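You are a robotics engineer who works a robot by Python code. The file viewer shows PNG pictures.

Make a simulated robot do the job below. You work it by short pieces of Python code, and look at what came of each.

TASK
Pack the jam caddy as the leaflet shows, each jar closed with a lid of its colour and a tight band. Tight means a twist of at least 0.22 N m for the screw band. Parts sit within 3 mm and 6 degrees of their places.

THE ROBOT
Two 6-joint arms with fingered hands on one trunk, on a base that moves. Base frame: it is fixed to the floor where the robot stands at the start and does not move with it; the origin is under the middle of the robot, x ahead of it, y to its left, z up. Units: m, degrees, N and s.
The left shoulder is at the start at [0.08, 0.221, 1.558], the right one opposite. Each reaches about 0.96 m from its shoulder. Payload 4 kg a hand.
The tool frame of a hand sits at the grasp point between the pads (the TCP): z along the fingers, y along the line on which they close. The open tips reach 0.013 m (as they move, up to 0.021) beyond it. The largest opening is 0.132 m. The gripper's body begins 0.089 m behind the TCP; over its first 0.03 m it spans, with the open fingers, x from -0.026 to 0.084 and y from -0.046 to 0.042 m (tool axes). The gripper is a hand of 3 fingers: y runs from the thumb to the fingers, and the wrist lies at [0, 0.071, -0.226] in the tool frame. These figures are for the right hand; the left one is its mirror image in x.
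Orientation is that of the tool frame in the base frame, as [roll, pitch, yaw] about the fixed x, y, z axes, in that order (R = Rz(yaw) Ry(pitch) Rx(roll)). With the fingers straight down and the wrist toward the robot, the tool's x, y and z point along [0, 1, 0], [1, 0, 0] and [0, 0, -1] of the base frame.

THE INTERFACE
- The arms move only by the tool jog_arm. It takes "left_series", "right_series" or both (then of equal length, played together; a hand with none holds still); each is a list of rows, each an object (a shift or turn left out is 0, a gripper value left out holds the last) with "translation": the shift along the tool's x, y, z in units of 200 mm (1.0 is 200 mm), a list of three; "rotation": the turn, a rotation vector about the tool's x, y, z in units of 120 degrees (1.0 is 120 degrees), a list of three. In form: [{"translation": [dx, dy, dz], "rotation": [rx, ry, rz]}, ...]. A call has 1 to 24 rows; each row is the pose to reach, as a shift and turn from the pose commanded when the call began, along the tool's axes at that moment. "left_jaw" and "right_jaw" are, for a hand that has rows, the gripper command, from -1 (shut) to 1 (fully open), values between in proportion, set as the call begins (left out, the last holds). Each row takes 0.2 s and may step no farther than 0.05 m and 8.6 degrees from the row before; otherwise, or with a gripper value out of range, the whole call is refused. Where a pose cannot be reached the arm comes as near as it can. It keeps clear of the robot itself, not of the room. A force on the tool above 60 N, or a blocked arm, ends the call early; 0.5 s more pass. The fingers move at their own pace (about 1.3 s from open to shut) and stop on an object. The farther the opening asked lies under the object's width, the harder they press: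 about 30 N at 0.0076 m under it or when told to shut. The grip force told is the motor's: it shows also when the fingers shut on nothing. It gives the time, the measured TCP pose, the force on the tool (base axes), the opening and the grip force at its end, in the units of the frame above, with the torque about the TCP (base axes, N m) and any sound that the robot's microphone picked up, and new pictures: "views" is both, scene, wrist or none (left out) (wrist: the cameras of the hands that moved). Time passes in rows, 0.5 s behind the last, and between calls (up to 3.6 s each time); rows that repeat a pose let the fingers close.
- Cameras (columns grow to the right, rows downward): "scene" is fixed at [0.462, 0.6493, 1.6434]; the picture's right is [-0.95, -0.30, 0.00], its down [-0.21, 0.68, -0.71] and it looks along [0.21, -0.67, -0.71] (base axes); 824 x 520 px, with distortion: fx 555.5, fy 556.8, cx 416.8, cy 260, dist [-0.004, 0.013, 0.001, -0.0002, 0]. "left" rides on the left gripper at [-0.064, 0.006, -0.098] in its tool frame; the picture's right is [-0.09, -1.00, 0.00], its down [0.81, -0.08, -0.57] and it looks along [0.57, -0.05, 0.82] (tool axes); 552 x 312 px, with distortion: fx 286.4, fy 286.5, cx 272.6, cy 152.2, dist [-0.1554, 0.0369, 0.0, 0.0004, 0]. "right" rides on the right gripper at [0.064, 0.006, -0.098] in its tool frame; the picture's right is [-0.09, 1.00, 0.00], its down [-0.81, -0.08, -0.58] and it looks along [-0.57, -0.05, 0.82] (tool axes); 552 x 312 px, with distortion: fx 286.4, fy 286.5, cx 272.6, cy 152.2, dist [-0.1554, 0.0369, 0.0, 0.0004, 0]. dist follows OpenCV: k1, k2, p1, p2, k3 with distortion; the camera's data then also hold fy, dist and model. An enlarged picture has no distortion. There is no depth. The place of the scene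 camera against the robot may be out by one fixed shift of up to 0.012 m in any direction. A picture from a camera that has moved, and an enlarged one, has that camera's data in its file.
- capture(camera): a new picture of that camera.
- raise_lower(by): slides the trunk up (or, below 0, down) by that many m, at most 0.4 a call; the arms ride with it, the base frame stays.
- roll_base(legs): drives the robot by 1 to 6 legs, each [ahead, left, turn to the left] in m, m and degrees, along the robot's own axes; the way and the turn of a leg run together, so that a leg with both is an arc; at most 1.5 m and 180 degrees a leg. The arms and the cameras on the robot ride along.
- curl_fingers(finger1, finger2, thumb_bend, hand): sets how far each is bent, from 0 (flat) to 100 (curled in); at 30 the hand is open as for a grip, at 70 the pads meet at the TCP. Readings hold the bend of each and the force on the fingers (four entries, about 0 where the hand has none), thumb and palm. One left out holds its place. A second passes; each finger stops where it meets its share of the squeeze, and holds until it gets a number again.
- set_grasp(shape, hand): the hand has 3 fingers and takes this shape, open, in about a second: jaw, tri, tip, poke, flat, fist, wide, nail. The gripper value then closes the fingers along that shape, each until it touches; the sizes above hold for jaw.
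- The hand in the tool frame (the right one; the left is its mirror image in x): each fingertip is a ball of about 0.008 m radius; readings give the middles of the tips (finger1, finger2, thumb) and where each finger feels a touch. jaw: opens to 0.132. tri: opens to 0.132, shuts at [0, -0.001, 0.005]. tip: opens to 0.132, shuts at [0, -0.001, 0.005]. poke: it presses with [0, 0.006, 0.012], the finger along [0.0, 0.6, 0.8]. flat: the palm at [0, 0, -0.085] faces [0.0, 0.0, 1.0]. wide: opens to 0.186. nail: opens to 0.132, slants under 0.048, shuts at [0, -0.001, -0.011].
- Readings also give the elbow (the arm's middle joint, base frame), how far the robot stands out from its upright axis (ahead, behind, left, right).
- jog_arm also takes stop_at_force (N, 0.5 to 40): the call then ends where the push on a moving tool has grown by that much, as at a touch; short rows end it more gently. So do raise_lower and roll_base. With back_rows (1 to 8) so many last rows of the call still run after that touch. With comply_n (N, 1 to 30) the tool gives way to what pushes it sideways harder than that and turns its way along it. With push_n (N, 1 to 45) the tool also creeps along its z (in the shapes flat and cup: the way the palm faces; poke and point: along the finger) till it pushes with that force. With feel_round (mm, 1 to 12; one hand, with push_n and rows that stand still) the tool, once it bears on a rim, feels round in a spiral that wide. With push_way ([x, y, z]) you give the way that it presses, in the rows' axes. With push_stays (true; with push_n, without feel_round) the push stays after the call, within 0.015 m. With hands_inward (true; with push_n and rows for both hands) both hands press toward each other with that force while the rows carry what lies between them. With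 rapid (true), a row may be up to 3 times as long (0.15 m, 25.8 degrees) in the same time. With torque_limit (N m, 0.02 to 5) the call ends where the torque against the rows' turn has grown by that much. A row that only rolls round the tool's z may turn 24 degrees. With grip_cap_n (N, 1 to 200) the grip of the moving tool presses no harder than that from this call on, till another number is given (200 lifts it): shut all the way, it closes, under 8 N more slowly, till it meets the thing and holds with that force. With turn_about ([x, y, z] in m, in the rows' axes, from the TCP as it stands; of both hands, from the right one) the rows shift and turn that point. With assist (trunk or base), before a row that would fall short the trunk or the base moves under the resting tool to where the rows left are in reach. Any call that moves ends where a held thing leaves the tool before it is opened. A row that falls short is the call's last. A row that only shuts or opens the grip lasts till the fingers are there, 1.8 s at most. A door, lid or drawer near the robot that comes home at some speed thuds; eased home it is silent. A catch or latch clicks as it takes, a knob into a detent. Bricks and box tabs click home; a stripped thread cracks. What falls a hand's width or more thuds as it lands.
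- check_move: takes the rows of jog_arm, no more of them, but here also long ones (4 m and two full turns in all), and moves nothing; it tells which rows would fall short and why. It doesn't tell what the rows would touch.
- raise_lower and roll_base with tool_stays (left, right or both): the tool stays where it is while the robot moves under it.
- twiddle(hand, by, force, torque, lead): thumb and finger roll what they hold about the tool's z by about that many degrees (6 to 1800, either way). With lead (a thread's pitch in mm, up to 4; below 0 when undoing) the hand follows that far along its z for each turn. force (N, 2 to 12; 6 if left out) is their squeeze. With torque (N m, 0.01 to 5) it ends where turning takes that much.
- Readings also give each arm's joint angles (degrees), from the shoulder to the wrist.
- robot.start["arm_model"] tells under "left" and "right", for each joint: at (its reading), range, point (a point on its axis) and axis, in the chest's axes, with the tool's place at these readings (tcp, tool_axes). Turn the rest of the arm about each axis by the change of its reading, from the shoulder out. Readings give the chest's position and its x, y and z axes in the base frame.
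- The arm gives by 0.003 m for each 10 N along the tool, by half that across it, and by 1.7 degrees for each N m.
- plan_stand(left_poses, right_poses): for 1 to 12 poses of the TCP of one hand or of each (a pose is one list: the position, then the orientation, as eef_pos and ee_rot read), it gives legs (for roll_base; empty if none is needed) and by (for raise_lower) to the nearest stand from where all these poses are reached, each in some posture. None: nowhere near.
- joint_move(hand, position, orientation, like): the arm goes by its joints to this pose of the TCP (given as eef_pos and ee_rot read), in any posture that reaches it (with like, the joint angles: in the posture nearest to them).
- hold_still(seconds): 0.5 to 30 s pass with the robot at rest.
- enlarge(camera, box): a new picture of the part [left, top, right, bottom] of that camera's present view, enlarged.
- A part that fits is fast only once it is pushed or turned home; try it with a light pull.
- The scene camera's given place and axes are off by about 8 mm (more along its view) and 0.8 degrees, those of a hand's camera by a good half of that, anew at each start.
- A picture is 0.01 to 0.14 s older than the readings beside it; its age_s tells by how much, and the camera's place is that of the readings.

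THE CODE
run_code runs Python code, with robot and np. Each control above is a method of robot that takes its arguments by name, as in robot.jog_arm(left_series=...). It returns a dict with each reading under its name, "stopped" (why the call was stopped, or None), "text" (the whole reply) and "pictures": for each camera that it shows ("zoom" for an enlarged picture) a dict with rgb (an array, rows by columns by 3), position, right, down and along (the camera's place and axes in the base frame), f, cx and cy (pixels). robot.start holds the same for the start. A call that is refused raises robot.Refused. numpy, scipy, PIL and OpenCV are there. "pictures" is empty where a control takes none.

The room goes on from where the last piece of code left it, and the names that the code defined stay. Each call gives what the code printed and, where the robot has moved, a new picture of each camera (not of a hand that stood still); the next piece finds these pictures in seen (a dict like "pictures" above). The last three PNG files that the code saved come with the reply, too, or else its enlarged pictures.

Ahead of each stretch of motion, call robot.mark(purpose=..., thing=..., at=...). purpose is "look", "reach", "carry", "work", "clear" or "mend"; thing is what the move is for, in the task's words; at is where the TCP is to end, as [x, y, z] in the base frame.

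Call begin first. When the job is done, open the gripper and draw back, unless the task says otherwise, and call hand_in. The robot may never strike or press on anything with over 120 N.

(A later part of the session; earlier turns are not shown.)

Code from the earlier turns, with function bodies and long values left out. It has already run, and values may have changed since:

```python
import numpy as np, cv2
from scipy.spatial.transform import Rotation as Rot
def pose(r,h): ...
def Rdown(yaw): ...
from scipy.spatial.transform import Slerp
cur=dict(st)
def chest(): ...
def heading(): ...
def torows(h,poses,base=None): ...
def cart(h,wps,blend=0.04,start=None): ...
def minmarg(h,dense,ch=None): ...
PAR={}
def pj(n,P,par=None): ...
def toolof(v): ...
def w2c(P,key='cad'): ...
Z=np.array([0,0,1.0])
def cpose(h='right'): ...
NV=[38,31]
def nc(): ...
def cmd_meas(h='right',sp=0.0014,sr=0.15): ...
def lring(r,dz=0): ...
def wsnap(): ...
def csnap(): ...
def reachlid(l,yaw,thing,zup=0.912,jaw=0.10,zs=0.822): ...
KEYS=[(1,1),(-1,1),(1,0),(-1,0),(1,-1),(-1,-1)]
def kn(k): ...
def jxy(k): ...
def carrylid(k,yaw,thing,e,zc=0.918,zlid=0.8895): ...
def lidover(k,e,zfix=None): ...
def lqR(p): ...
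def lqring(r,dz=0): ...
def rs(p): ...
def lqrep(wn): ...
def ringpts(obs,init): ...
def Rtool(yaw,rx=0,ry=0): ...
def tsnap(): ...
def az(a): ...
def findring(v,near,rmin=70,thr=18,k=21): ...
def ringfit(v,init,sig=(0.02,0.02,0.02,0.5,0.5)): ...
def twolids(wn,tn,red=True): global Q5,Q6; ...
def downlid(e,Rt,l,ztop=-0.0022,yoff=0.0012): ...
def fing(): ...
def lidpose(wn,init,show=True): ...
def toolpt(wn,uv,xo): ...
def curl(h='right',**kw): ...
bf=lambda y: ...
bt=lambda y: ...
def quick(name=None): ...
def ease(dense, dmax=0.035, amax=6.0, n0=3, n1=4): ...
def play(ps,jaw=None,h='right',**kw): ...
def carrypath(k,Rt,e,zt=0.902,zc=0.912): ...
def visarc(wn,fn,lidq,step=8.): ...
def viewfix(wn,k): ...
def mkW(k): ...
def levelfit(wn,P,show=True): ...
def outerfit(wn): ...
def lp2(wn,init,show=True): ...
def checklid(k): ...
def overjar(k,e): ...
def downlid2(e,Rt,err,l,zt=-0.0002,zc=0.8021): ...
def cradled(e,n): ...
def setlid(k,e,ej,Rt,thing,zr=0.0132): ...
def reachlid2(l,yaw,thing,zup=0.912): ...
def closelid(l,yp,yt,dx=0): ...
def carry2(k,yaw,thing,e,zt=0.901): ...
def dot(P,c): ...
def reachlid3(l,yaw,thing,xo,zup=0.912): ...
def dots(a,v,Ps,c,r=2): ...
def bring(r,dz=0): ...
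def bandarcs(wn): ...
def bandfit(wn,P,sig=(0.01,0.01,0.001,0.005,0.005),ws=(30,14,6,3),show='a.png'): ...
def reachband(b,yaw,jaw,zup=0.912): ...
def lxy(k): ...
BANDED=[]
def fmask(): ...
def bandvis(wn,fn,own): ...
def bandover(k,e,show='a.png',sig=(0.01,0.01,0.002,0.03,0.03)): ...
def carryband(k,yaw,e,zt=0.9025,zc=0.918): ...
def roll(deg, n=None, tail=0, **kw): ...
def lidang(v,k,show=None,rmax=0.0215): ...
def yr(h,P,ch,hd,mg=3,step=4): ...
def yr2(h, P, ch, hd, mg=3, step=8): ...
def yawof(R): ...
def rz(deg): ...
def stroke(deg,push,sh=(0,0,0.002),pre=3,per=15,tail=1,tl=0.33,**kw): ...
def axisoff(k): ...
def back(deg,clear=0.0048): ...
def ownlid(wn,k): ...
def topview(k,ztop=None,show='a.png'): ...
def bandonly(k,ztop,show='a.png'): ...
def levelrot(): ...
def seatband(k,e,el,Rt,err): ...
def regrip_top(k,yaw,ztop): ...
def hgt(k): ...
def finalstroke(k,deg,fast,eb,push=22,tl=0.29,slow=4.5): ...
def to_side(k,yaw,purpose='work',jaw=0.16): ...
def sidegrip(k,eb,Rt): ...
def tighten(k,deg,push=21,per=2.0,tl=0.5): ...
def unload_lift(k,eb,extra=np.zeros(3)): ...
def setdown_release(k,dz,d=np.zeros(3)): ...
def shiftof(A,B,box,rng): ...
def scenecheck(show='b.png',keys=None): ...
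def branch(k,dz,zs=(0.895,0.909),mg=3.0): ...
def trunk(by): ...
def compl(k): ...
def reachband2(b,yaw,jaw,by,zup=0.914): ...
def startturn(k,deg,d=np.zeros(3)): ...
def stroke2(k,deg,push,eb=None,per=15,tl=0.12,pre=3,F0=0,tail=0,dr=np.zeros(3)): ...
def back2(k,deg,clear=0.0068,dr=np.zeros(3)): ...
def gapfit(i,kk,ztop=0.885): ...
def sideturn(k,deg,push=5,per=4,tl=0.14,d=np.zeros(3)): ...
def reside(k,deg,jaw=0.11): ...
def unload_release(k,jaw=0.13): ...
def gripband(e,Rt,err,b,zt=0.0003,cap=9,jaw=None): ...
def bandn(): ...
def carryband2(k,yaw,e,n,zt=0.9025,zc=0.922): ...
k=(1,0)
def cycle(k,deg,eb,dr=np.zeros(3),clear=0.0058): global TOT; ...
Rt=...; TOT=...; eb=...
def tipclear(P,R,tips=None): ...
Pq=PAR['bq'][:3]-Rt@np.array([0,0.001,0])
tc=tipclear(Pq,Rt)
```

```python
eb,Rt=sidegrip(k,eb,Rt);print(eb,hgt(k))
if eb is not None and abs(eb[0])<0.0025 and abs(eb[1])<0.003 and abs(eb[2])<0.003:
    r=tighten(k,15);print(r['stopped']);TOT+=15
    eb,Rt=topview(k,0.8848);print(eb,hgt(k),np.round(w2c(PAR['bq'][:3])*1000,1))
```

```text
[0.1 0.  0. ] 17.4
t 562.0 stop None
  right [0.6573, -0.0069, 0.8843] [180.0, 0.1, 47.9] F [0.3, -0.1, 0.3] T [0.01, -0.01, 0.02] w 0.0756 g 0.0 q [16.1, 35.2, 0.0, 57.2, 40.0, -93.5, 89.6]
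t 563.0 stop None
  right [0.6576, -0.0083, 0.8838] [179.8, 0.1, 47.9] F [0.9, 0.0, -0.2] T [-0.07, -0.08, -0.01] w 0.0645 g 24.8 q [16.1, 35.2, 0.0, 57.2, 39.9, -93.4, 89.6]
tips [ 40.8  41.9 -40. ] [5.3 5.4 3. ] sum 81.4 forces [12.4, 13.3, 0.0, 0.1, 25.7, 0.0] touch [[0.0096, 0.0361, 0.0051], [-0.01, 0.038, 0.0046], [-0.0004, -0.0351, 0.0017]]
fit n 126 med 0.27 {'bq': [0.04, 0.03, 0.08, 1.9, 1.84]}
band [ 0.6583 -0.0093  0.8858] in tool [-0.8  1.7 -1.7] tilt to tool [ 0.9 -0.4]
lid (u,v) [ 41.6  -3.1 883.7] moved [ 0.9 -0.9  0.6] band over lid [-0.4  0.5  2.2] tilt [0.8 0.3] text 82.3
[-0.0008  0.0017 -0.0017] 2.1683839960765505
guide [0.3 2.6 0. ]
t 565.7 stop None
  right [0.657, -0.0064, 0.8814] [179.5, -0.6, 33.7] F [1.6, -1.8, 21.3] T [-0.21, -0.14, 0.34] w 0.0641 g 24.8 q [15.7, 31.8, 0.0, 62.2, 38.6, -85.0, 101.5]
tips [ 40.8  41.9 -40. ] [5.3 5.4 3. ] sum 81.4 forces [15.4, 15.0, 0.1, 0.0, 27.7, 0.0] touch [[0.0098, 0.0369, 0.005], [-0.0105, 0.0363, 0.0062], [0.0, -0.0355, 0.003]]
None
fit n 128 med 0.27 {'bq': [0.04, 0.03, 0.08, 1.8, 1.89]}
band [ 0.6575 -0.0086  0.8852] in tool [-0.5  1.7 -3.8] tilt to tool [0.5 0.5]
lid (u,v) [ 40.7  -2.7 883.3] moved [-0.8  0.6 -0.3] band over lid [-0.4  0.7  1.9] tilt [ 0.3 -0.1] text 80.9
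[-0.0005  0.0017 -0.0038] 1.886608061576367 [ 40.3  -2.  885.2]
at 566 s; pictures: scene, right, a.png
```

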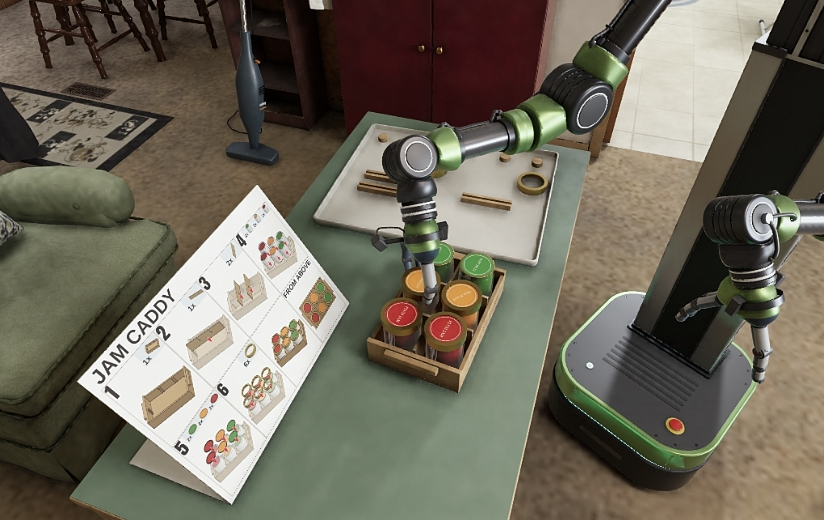

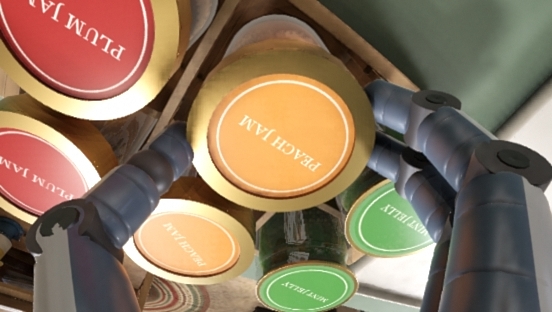

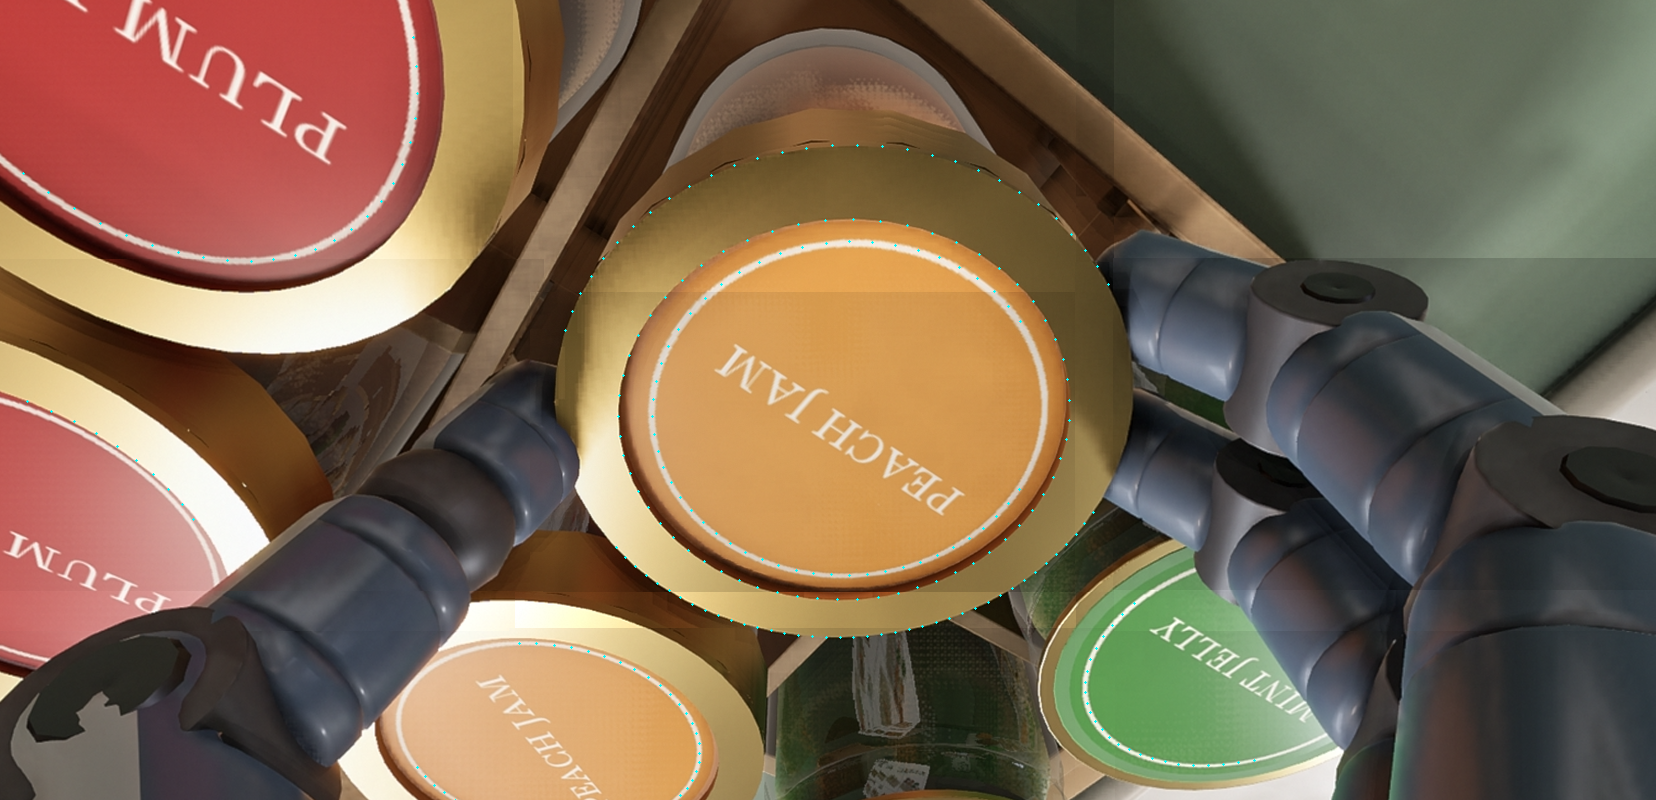

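```python
eb=unload_lift(k,eb,extra=np.array([0.0006,0.0006,0]));fing();print(eb,np.round(w2c(PAR['bq'][:3])*1000,1),np.round(np.degrees(PAR['bq'][3:]),1))
```

```text
t 567.0 stop None
  right [0.6583, -0.0058, 0.8828] [179.9, 0.1, 33.0] F [0.3, 0.6, -6.1] T [-0.01, -0.02, -0.01] w 0.0641 g 25.3 q [15.8, 31.8, 0.0, 62.9, 38.9, -85.5, 102.7]
fit n 129 med 0.25 {'bq': [0.04, 0.03, 0.08, 1.78, 1.9]}
band [ 0.6589 -0.0069  0.8858] in tool [-0.7  1.9 -2.2] tilt to tool [ 1.2 -0.1]
band (u,v,z) [ 41.   -0.3 886.1] tilt [1.  0.6]
tips [ 40.8  41.9 -40. ] [5.3 5.4 3. ] sum 81.4 forces [13.4, 13.5, 0.0, 0.0, 26.7, 0.1] touch [[0.0103, 0.0362, 0.0047], [-0.0098, 0.0369, 0.005], [0.0006, -0.0351, 0.0015]]
(array([-0.0007,  0.0019, -0.0022]), array([[ 0.8384,  0.5451, -0.0022],
       [ 0.5451, -0.8384,  0.0004],
       [-0.0016, -0.0015, -1.    ]])) [ 41.   -0.3 886.1] [1.  0.6]
at 567 s; pictures: scene, right, a.png
```

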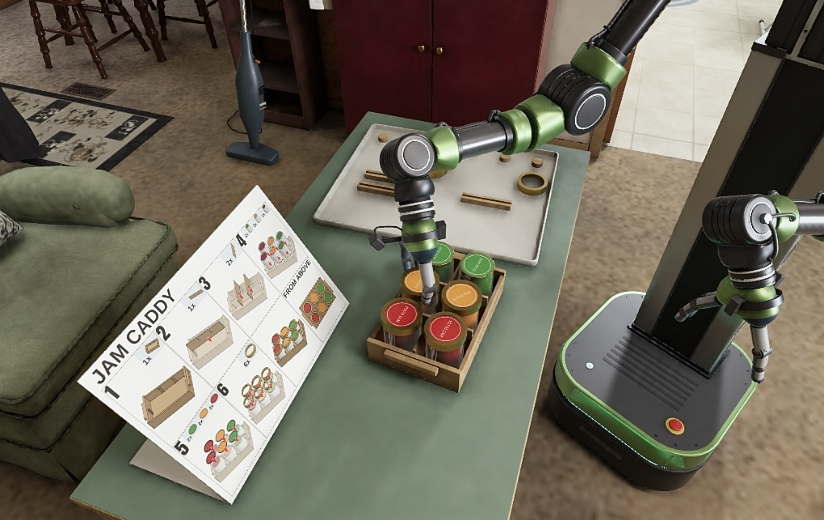

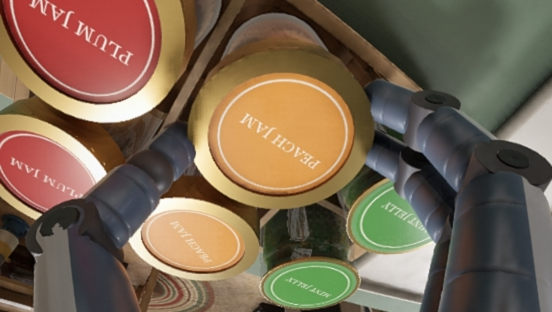

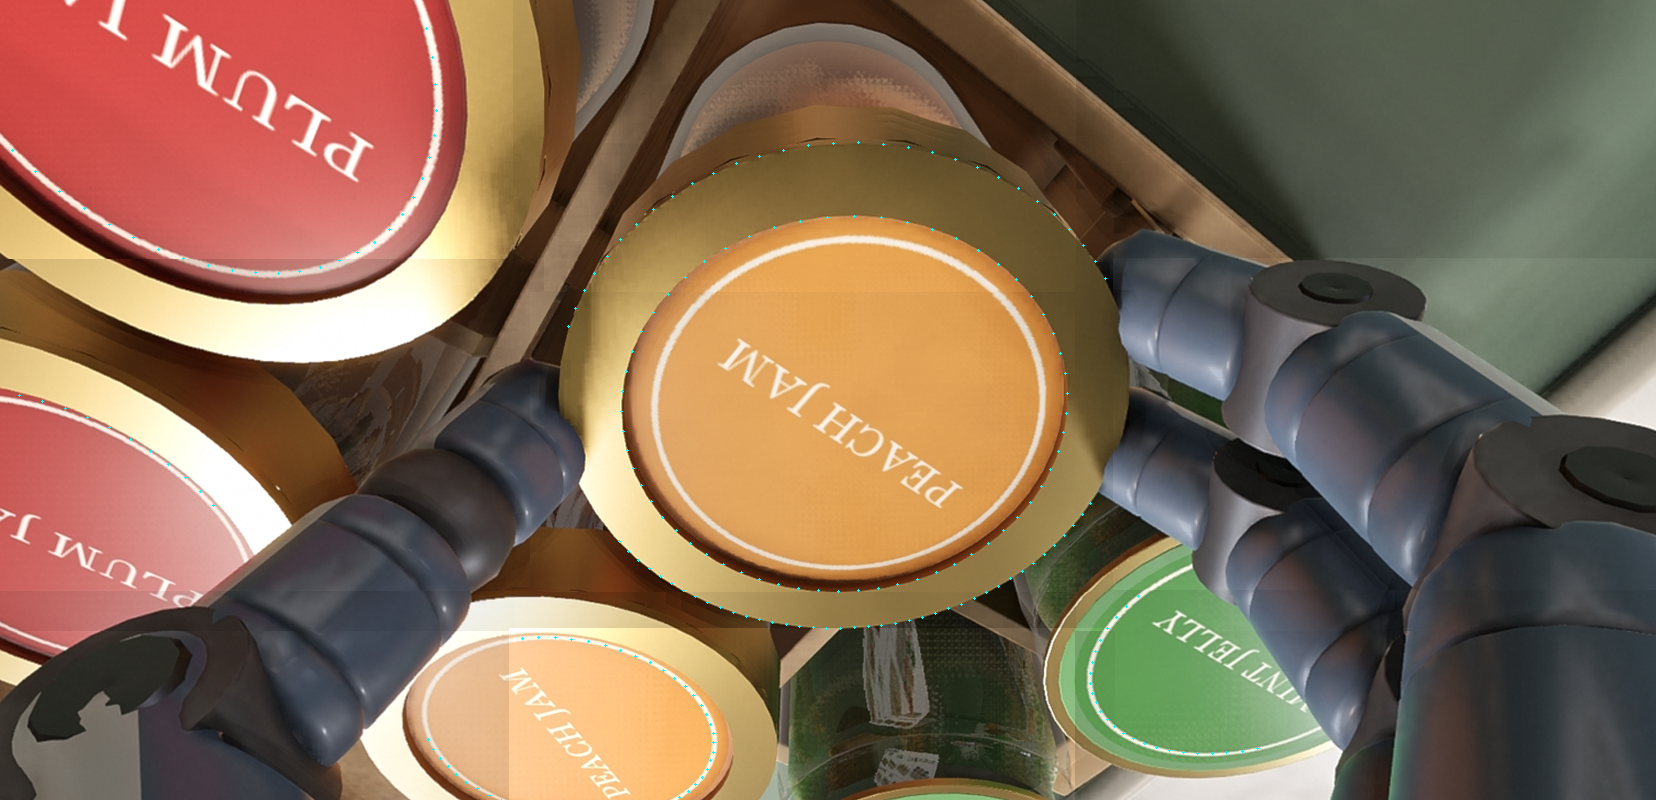

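```python
eb,Rt=setdown_release(k,0.0036,np.array([0.0005,-0.0007,0]));print(eb,np.round(w2c(PAR['bq'][:3])*1000,1))
BANDED.append(k);cmd_meas(sp=0.0008,sr=0.08);print(BANDED,np.round(cpose()[0],4),np.round(pose(cur,'right')[0],4))
```

```text
t 568.4 stop None
  right [0.6608, -0.0041, 0.8828] [179.9, 0.0, 33.0] F [0.2, -0.1, 1.4] T [-0.12, -0.05, 0.01] w 0.0641 g 24.9 q [15.8, 32.1, 0.0, 62.2, 39.0, -85.1, 102.3]
t 570.1 stop None
  right [0.6586, -0.0046, 0.8822] [-179.9, 0.0, 33.1] F [0.3, -0.9, 0.4] T [0.0, -0.01, 0.03] w 0.0767 g 0.1 q [15.9, 32.0, 0.0, 62.1, 39.2, -85.1, 102.1]
tips [ 45.6  46.3 -46.6] [5.  5.1 3.8] sum 92.6 forces [0.0, 0.1, 0.0, 0.1, 0.1, 0.0] touch 
fit n 128 med 0.26 {'bq': [0.04, 0.03, 0.08, 1.83, 1.83]}
band [ 0.6584 -0.006   0.8848] in tool [-0.8  0.3 -3.1] tilt to tool [-0.  -0.1]
lid (u,v) [ 41.4   0.3 883.3] moved [0.4 0.6 0.3] band over lid [-0.5  0.4  1.5] tilt [0.2 0. ] text 79.3
[-0.0008  0.0003 -0.0031] [ 40.9   0.7 884.8]
[(-1, 1), (-1, 0), (1, 1), (1, 0)] [ 0.6586 -0.005   0.8815] [ 0.6586 -0.0046  0.8822]
at 570 s; pictures: scene, right, a.png
```

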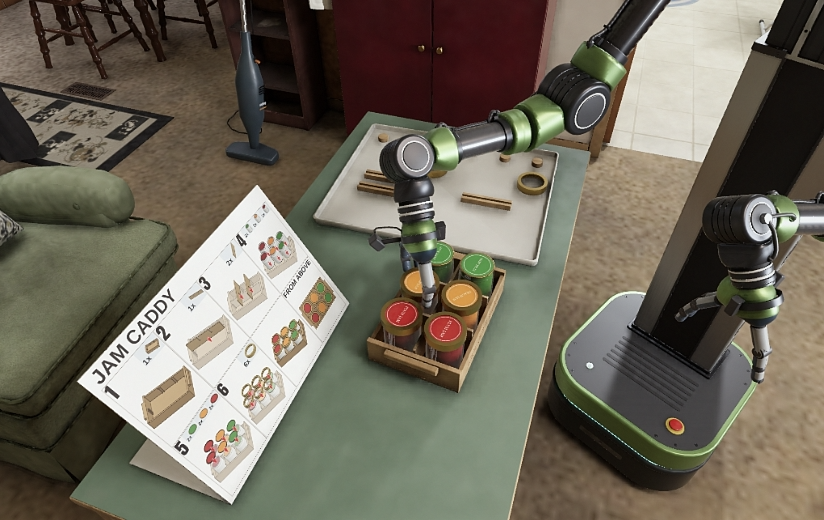

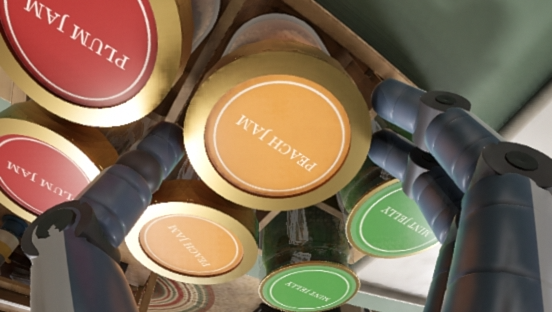

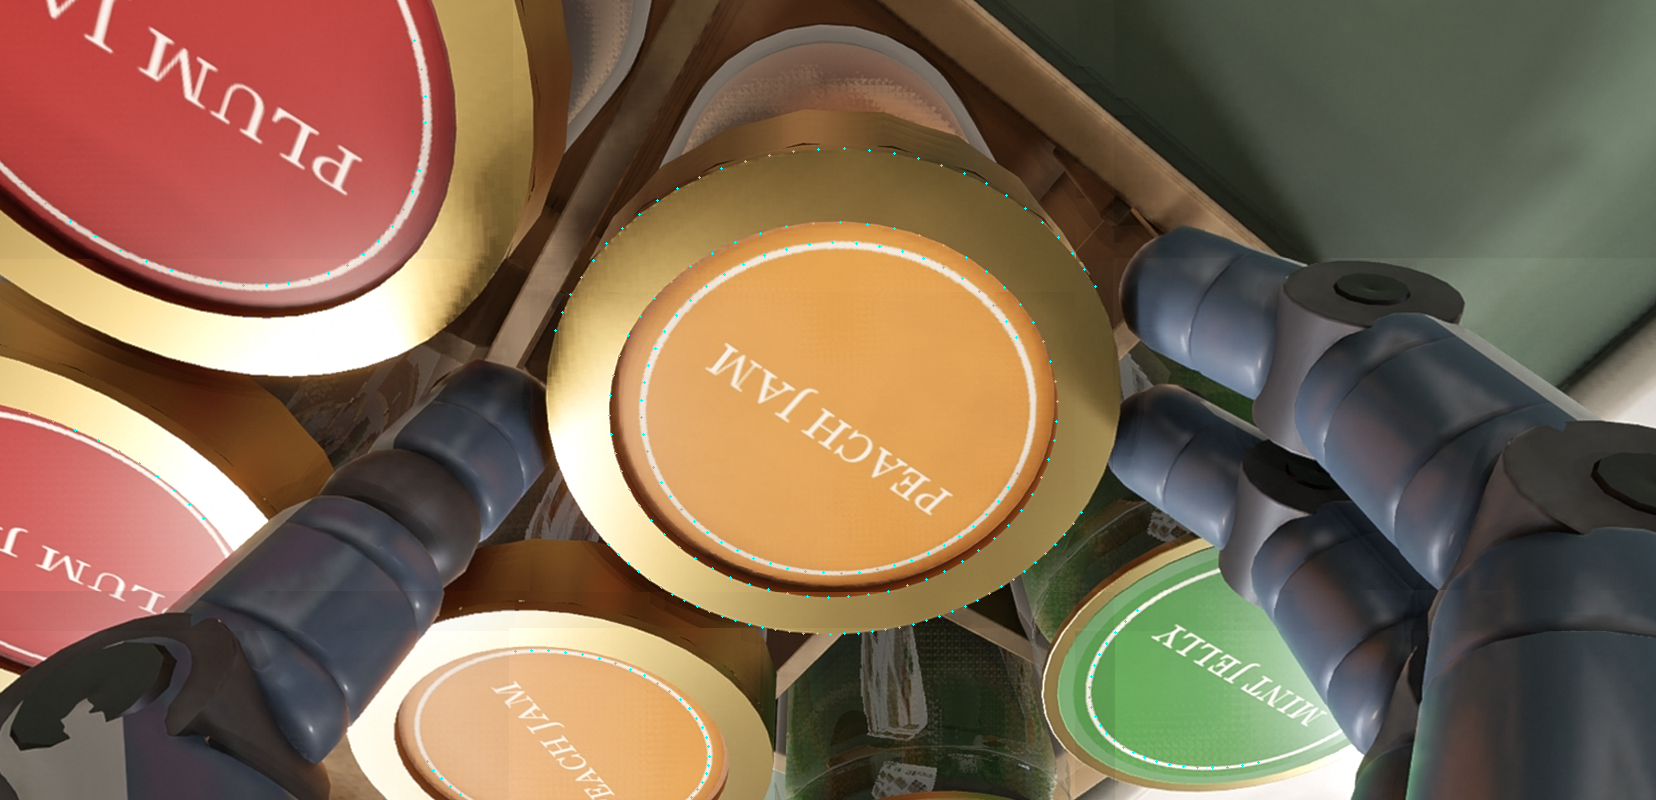

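```python
PAR['w'+kn(k)][2]=0.883
e,Rt,err=reachband('b6',-30,None);print(e)
```

```text
margin 21.13556697515685
t 574.3 stop None
  right [0.5124, -0.4727, 0.822] [-180.0, -0.2, -30.0] F [0.1, -0.1, 0.6] T [0.0, 0.04, -0.01] w 0.0767 g 0.1 q [79.1, -29.6, 0.0, 121.5, 39.1, -83.4, 100.7]
fit n 130 med 0.24 {'bq': [0.04, 0.03, 0.1, 2.13, 2.32]}
band [ 0.5125 -0.474   0.8033] in tool [ 0.7  1.3 19.4] tilt to tool [0.2 0.3]
cmd-actual [-0.4 -0.2  0.2]
[0.0007 0.0013 0.0194]
at 574 s; pictures: scene, right, a.png
```

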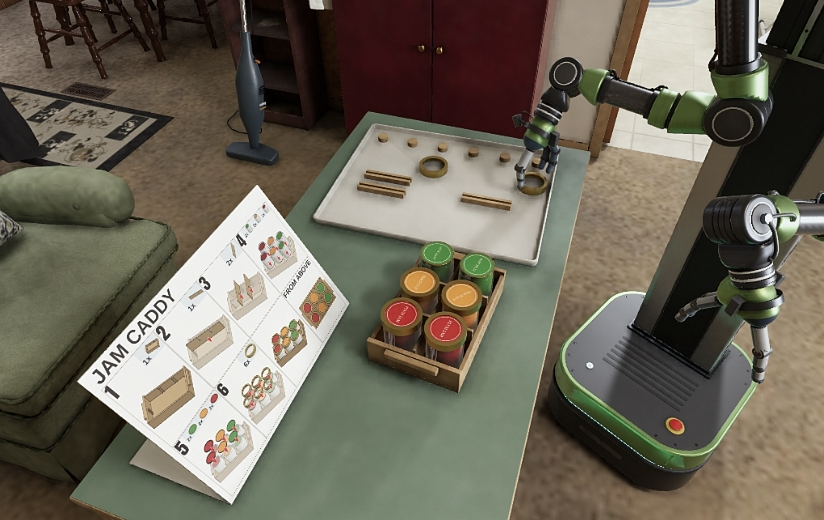

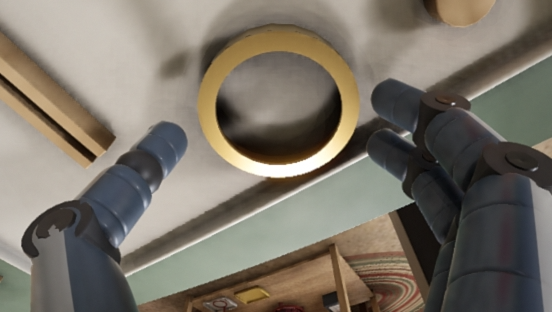

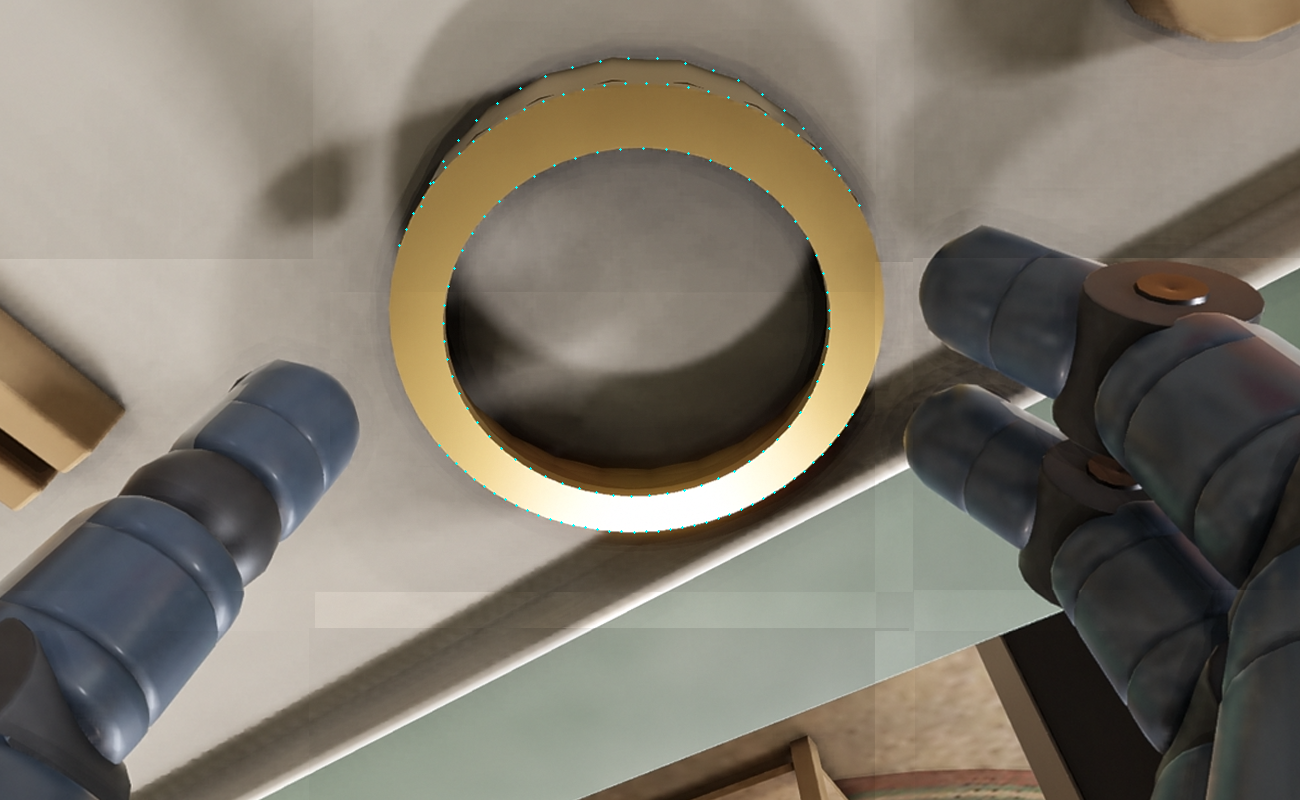

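```python
wn='WR%d'%NV[0]
from scipy.optimize import least_squares
for uv in [(1100,455),(800,610),(500,775)]:
  for z in (0.787,0.795,0.80):
    s=least_squares(lambda p:np.ravel(pj(wn,np.r_[p,z]))-np.array(uv),[0.47,-0.47]);print(uv,z,np.round(s.x,4))
P,R=toolof(wn);print(P+R@np.array([-0.012,0.048,0.005]))
```

```text
(1100, 455) 0.787 [ 0.4579 -0.4966]
(1100, 455) 0.795 [ 0.4643 -0.4972]
(1100, 455) 0.8 [ 0.4684 -0.4975]
(800, 610) 0.787 [ 0.4572 -0.4273]
(800, 610) 0.795 [ 0.4637 -0.4321]
(800, 610) 0.8 [ 0.4677 -0.4351]
(500, 775) 0.787 [ 0.4533 -0.3316]
(500, 775) 0.795 [ 0.4601 -0.3422]
(500, 775) 0.8 [ 0.4643 -0.3489]
[ 0.4782 -0.5081  0.8177]
at 574 s; pictures: none, as the robot has not moved
```

```python
e=gripband(e,Rt,err,'b6');print(e)
```

```text
shift [ 0.3 -0.1  0. ] 19.2
t 575.8 stop None
  right [0.5133, -0.4725, 0.8066] [-180.0, -0.2, -30.0] F [-0.5, 0.7, 0.7] T [0.0, 0.0, 0.04] w 0.0767 g 0.1 q [78.8, -29.2, 0.0, 118.5, 39.3, -81.2, 99.2]
t 577.1 stop None
  right [0.5134, -0.4724, 0.8064] [-180.0, -0.2, -30.0] F [-0.4, -0.1, -0.1] T [0.0, 0.02, -0.03] w 0.0669 g 9.0 q [78.8, -29.2, 0.0, 118.4, 39.3, -81.2, 99.2]
tips [ 42.7  42.  -42.2] [5.  4.6 4. ] sum 84.6 forces [4.2, 4.4, 0.0, 0.0, 8.7, 0.0] touch [[0.0085, 0.0358, 0.0049], [-0.0096, 0.0372, 0.0051], [-0.0008, -0.0357, 0.0048]]
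fit n 129 med 0.24 {'bq': [0.04, 0.03, 0.08, 1.83, 2.03]}
band [ 0.5114 -0.473   0.8046] in tool [-0.9  1.4  1.9] tilt to tool [0.4 0.1]
[-0.0009  0.0014  0.0019]
at 577 s; pictures: scene, right, a.png
```

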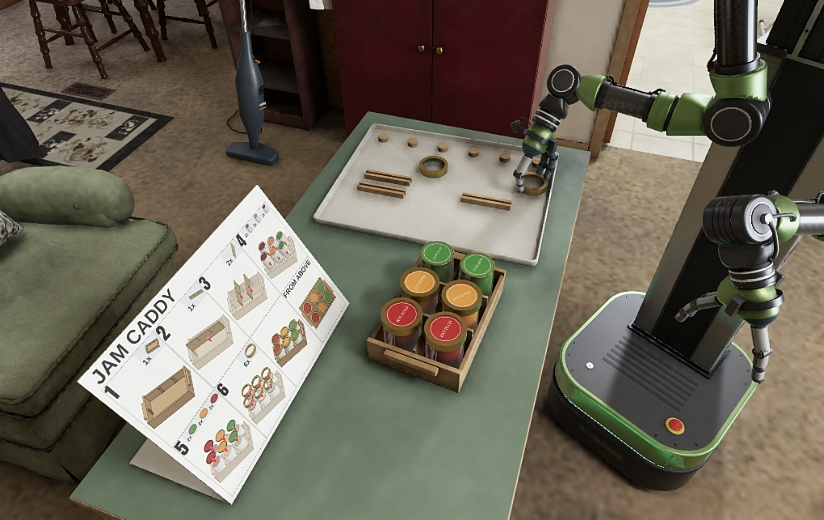

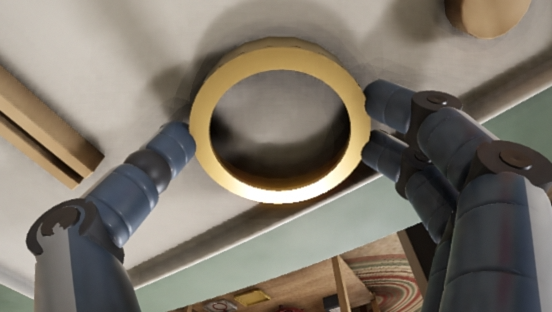

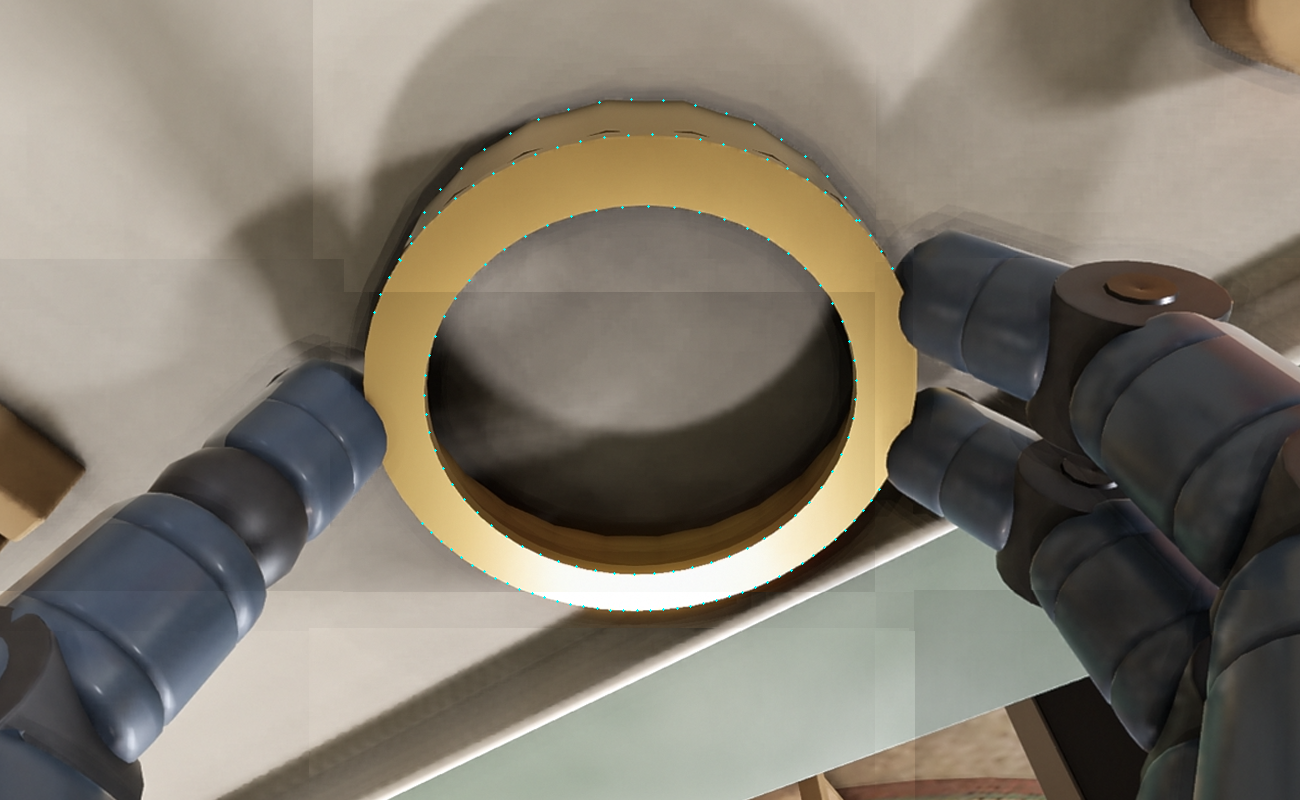

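```python
k=(-1,-1);nb=bandn()
closed=[np.array([0.012,0.0415,0.005]),np.array([-0.012,0.041,0.005]),np.array([0,-0.042,0.0045])]
for y in (53,51,49,47,45,30,25,21,18): print(y,'closed',tipclear(np.r_[lxy(k),0.885]-Rdown(y)@np.array([0,0.001,0]),Rdown(y),closed),'open',[d for _,d in tipclear(np.r_[lxy(k),0.885]-Rdown(y)@np.array([0,0.001,0]),Rdown(y))])
def carryband2(k,yaw,e,n,zt=0.902,zc=0.922):
    R1=Rdown(yaw);v=R1@n;ax=np.cross(v,Z);Rt=Rot.from_rotvec(ax).as_matrix()@R1
    P0,R0=cpose();Pt=np.r_[lxy(k)-(Rt@np.r_[e[:2],0])[:2],zt+e[2]]
    sl=Slerp([0,1],Rot.from_matrix(np.array([R0,Rt])));f=0.5
    w=([(np.r_[P0[:2]+f*(Pt-P0)[:2],zc],sl(f).as_matrix())] if P0[2]>0.9 else [(np.r_[P0[:2],0.85],R0),(np.r_[P0[:2]+f*(Pt-P0)[:2],zc],sl(f).as_matrix())])+[(np.r_[Pt[:2],zc],Rt),(Pt,Rt)]
    dense=cart('right',w,blend=0.015,start=(P0,R0));m=minmarg('right',dense);print('margin',m);assert m>2
    robot.mark(purpose='carry',thing='screw band',at=[float(x) for x in np.r_[Pt[:2],0.89]])
    play(ease(dense,dmax=0.042,amax=7,n0=2,n1=4));fing()
    return bandover(k,e)
robot.mark(purpose='carry',thing='screw band',at=[float(x) for x in np.r_[lxy(k),0.89]])
trunk(0.10);print(np.round(cpose()[0],4),np.round(pose(cur,'right')[0],4))
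e,el,Rt,err=carryband2(k,50,e,nb)
```

```text
53 closed [((1, -1), 42.6), ((1, -1), 62.2), ((-1, 0), 72.5)] open [39.8, 60.3, 72.7]
51 closed [((1, -1), 43.3), ((1, -1), 63.7), ((-1, 0), 71.0)] open [40.8, 61.9, 71.0]
49 closed [((1, -1), 44.2), ((1, -1), 65.1), ((-1, 0), 69.5)] open [41.8, 63.5, 69.4]
47 closed [((1, -1), 45.1), ((1, -1), 66.6), ((-1, 0), 68.0)] open [42.9, 65.1, 67.7]
45 closed [((1, -1), 46.1), ((1, -1), 68.0), ((-1, 0), 66.5)] open [44.1, 66.7, 66.0]
30 closed [((1, -1), 55.0), ((1, -1), 78.9), ((-1, 0), 55.7)] open [54.6, 78.6, 53.8]
25 closed [((1, -1), 58.4), ((1, -1), 82.4), ((-1, 0), 52.4)] open [58.5, 82.4, 49.9]
21 closed [((1, -1), 61.3), ((1, -1), 85.2), ((-1, 0), 50.0)] open [61.6, 85.5, 47.0]
18 closed [((1, -1), 63.4), ((1, -1), 87.3), ((-1, 0), 48.2)] open [64.0, 87.7, 45.0]
t 578.7 stop None
  right [0.5135, -0.4728, 0.9032] [-180.0, -0.2, -30.0] F [-0.3, -0.5, 0.2] T [0.01, -0.04, 0.01] w 0.0669 g 8.6 q [78.9, -29.2, 0.0, 118.5, 39.3, -81.4, 99.2]
chest [ 0.0622 -0.4403  1.5181]
[ 0.513  -0.4728  0.9035] [ 0.5135 -0.4728  0.9032]
margin 21.043209286508585
t 580.1 stop None
  right [0.5196, -0.3963, 0.9146] [-179.8, -0.1, -14.5] F [-0.6, -0.8, -0.6] T [0.01, -0.02, 0.01] w 0.0668 g 9.3 q [58.4, -26.9, 0.0, 118.8, 38.6, -80.1, 104.7]
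cmd reset [ -46.8762 -318.3011   10.65  ] [  0.5693   0.1842 -64.4988]
tips [ 42.7  42.  -42.2] [5.  4.6 4. ] sum 84.6 forces [4.2, 4.4, 0.0, 0.0, 8.7, 0.0] touch [[0.0095, 0.0362, 0.0043], [-0.0096, 0.0367, 0.0047], [-0.0012, -0.0358, 0.0038]]
fit n 129 med 0.26 {'bq': [0.04, 0.03, 0.09, 1.83, 2.17]}
band [ 0.5178 -0.3974  0.9125] in tool [-0.9  1.3  1.9] tilt to tool [0.4 0. ]
Traceback (most recent call last):
  File "code33", line 15, in fitfeats
    s=solve(rs,names,loss='cauchy',nfev=10)
  File "code17", line 39, in solve
    s=least_squares(f,x0,x_scale=0.001,max_nfev=nfev,diff_step=None)
  File "code17", line 35, in f
    r=resfun(par)
  File "code33", line 14, in rs
    return np.concatenate(out)
           ~~~~~~~~~~~~~~^^^^^
ValueError: need at least one array to concatenate
at 580 s; pictures: scene, right, left, 4447_zoom.png, 4448_zoom.png, 4449_zoom.png
```

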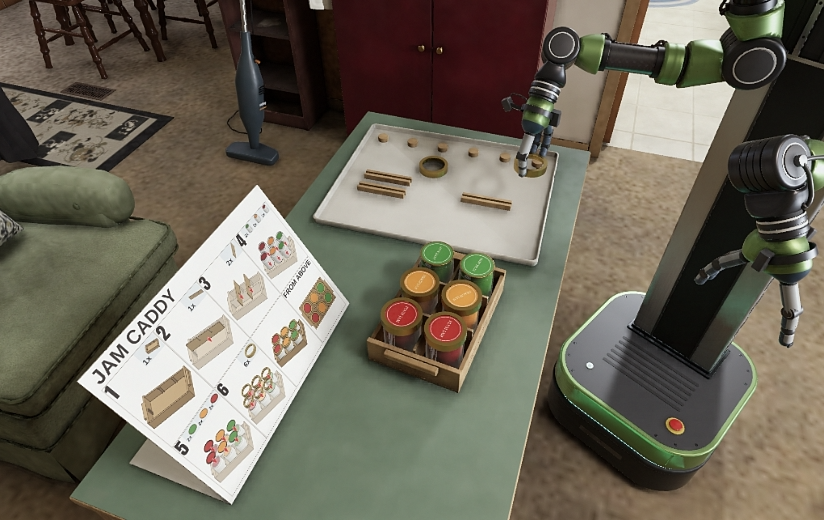

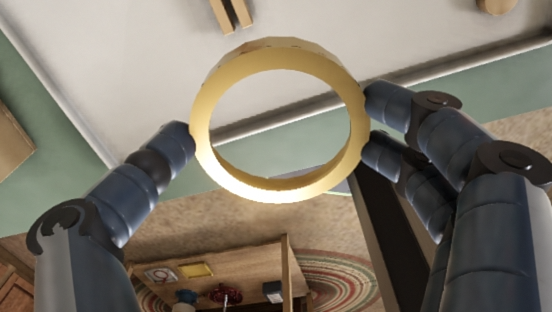

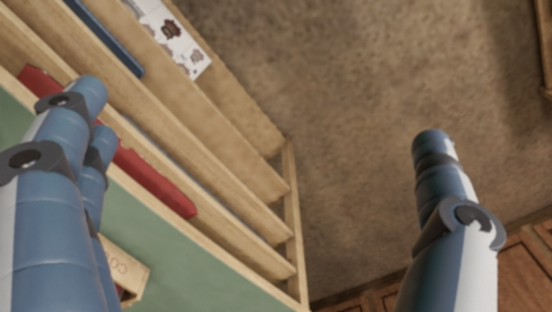

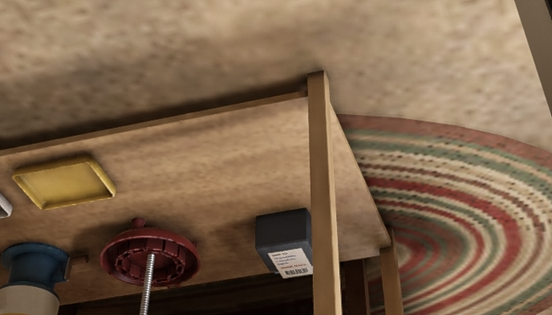

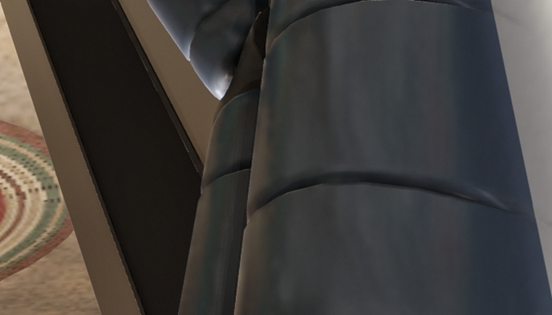

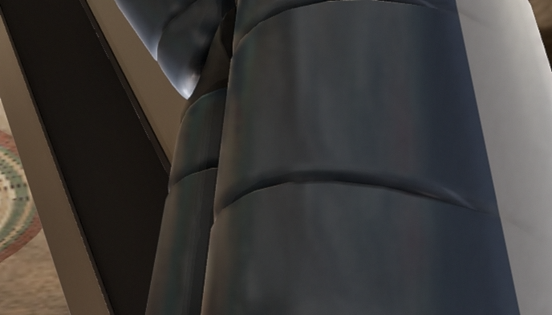

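```python
print(cur['text'])
print(chest(),heading())
```

```text
time_s: 580.1
left_eef_pos: [0.1305, -0.0387, 0.9602]
left_ee_rot: [179.9, 0.0, 46.4]
left_force: [0.0, 0.1, 0.5]
left_ft_torque: [-0.01, -0.02, -0.01]
left_width: 0.1318
left_gripper_force: 0.1
left_shape: jaw
left_bend: [30.0, 30.0, 30.0]
left_finger forces: [0.1, 0.1, 0.1, 0.0, 0.0, 0.1]
left_fingertips: [[-0.0118, 0.0746, 0.005], [0.0117, 0.0743, 0.0053], [-0.0003, -0.0745, 0.0038]]
left_joint angles: [-28.6, -7.7, 0.0, 111.7, -41.3, -109.2, -88.8]
left_elbow: [-0.1061, -0.274, 1.1394]
right_eef_pos: [0.5196, -0.3963, 0.9146]
right_ee_rot: [-179.8, -0.1, -14.5]
right_force: [-0.6, -0.8, -0.6]
right_ft_torque: [0.01, -0.02, 0.01]
right_width: 0.0668
right_gripper_force: 9.3
right_shape: jaw
right_bend: [50.0, 49.0, 50.0]
right_finger forces: [4.2, 4.4, 0.0, 0.0, 8.7, 0.0]
right_fingertips: [[0.0115, 0.0427, 0.005], [-0.0128, 0.042, 0.0046], [-0.0003, -0.0422, 0.004]]
right_touch: [[0.0095, 0.0362, 0.0043], [-0.0096, 0.0367, 0.0047], [-0.0012, -0.0358, 0.0038]]
right_joint angles: [58.4, -26.9, 0.0, 118.8, 38.6, -80.1, 104.7]
right_elbow: [0.1582, -0.4845, 1.1638]
right hand out of reach, approached as far as the arm can: row 4 (row 4: the arm would meet the robot's body; short by 0.024 m and 5.0 degrees)
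right joints allow a turn about the tool's z of: [0.0, -50.0]
trunk travel left (down, up): [-0.772, 0.068]
robot x, y, heading: [0.0609, -0.443, 61.6]
stands out: [0.429, 0.29, 0.318, 0.471]
chest position: [0.0622, -0.4399, 1.5178]
chest axes: [[0.4775, 0.8786, -0.0008], [-0.8786, 0.4775, 0.0001], [0.0004, 0.0007, 1.0]]
[ 0.0622 -0.4399  1.5178] 61.6
at 580 s; pictures: none, as the robot has not moved
```

```python
def chk(poses):
    r=robot.check_move(right_series=torows('right',poses,base=cpose()));return r['text']
R1=Rdown(50);Pt=np.r_[lxy(k),0.904]
for via,yv in [((0.60,-0.27),20),((0.62,-0.25),25),((0.65,-0.25),25),((0.60,-0.35),20)]:
    print(via,yv,chk([(np.r_[via,0.922],Rdown(yv)),(np.r_[Pt[:2],0.922],R1),(Pt,R1)]))
```

```text
(0.6, -0.27) 20 every row is in reach
right fingertips at the last pose, as now bent (base frame): [[0.609, -0.095, 0.895], [0.594, -0.113, 0.895], [0.537, -0.05, 0.896]]
(0.62, -0.25) 25 every row is in reach
right fingertips at the last pose, as now bent (base frame): [[0.609, -0.095, 0.895], [0.594, -0.113, 0.895], [0.537, -0.05, 0.896]]
(0.65, -0.25) 25 every row is in reach
right fingertips at the last pose, as now bent (base frame): [[0.609, -0.095, 0.895], [0.594, -0.113, 0.895], [0.537, -0.05, 0.896]]
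(0.6, -0.35) 20 every row is in reach
right fingertips at the last pose, as now bent (base frame): [[0.609, -0.095, 0.895], [0.594, -0.113, 0.895], [0.537, -0.05, 0.896]]
at 580 s; pictures: scene
```

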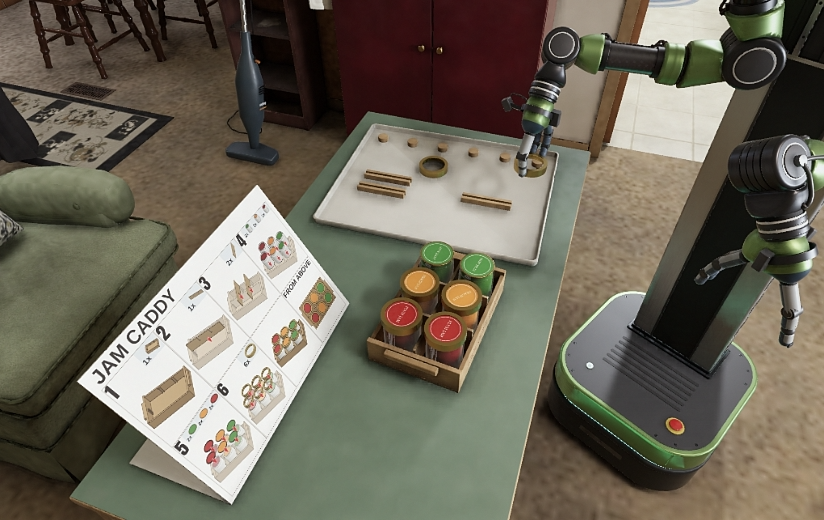

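```python
base=[(np.r_[0.60,-0.30,0.922],Rdown(22)),(np.r_[lxy(k),0.922],Rdown(50))]
for z in (0.905,0.893):
    print(z,chk(base+[(np.r_[lxy(k),z],Rdown(y)) for y in (50,80,86,90,50,20,0,-10,-15,-20,-23,-26)]))
k2=(1,-1)
for z in (0.908,0.893):
    print(z,chk(base+[(np.r_[lxy(k2),z],Rdown(y)) for y in (50,90,100,110,116,120,50,0,-10,-20,-26,-30,-33)]))
```

```text
0.905 every row is in reach
right fingertips at the last pose, as now bent (base frame): [[0.562, -0.12, 0.896], [0.54, -0.11, 0.896], [0.588, -0.039, 0.897]]
0.893 every row is in reach
right fingertips at the last pose, as now bent (base frame): [[0.562, -0.12, 0.884], [0.54, -0.11, 0.884], [0.588, -0.039, 0.885]]
0.908 every row is in reach
right fingertips at the last pose, as now bent (base frame): [[0.638, -0.128, 0.899], [0.618, -0.114, 0.899], [0.674, -0.051, 0.9]]
0.893 every row is in reach
right fingertips at the last pose, as now bent (base frame): [[0.638, -0.128, 0.884], [0.618, -0.115, 0.884], [0.674, -0.051, 0.885]]
at 580 s; pictures: scene
```

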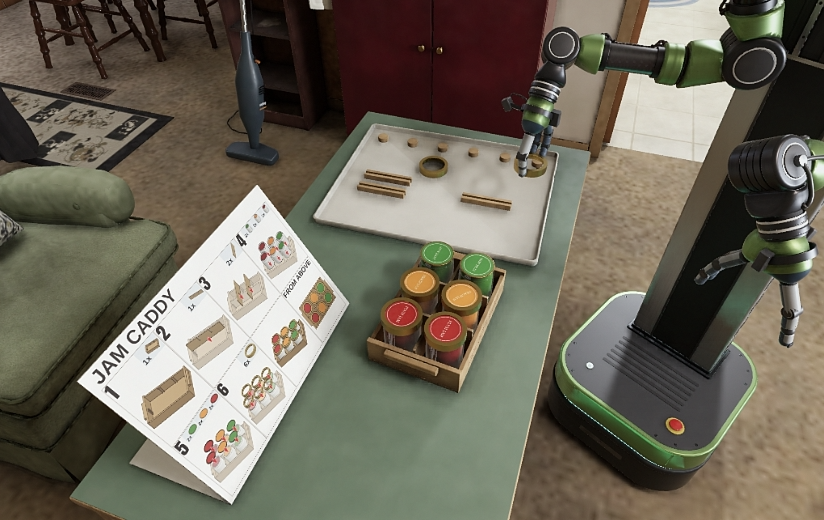

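```python
e=np.array([-0.0009,0.0013,0.0019])
def carryband3(k,yaw,e,n,via,yv,zt=0.902,zc=0.922,lift=False):
    R1=Rdown(yaw);v=R1@n;ax=np.cross(v,Z);Rt=Rot.from_rotvec(ax).as_matrix()@R1
    P0,R0=cpose();Pt=np.r_[lxy(k)-(Rt@np.r_[e[:2],0])[:2],zt+e[2]]
    w=([(np.r_[P0[:2],0.85],R0)] if lift else [])+[(np.r_[via,zc],Rdown(yv)),(np.r_[Pt[:2],zc],Rt),(Pt,Rt)]
    dense=cart('right',w,blend=0.015,start=(P0,R0));m=minmarg('right',dense);print('margin',m);assert m>2
    ps=ease(dense,dmax=0.042,amax=7,n0=2,n1=4);print(len(ps))
    tx=chk(ps[:24]);print(tx);assert tx.startswith('every row')
    robot.mark(purpose='carry',thing='screw band',at=[float(x) for x in np.r_[Pt[:2],0.89]])
    play(ps);fing()
    return bandover(k,e)
e,el,Rt,err=carryband3(k,49,e,nb,(0.59,-0.29),20)
```

```text
margin 19.800632966361903
14
every row is in reach
right fingertips at the last pose, as now bent (base frame): [[0.609, -0.094, 0.895], [0.593, -0.112, 0.895], [0.537, -0.048, 0.896]]
t 583.4 stop None
  right [0.5691, -0.0767, 0.9012] [179.5, 0.3, 48.9] F [0.0, -0.2, -0.1] T [-0.01, 0.02, 0.01] w 0.0668 g 9.2 q [14.2, 15.9, 0.0, 73.9, 39.5, -91.1, 88.7]
tips [ 42.7  42.  -42.2] [5.  4.6 4. ] sum 84.6 forces [4.2, 4.5, 0.0, 0.1, 8.6, 0.0] touch [[0.0094, 0.0362, 0.0051], [-0.0103, 0.0372, 0.0052], [-0.0012, -0.0359, 0.0041]]
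fit n 126 med 0.3 {'bq': [0.04, 0.04, 0.1, 2.12, 2.03]}
band [ 0.57   -0.0787  0.8994] in tool [-0.8  1.4  1.9] tilt to tool [0.5 0.1]
fit n 92 med 0.37 {}
fit n 48 med 0.33 {'wJ-1-1': [0.05, 0.07, 0.11]}
lid in tool [-3.3 -0.4 18.1] moved [0.1 0.2 0.2] lid-band [-2.4 -1.9 16.2] band z 0.8995 cmd-actual in tool [-1.  -0.8 -0.5]
at 583 s; pictures: scene, right, a.png
```

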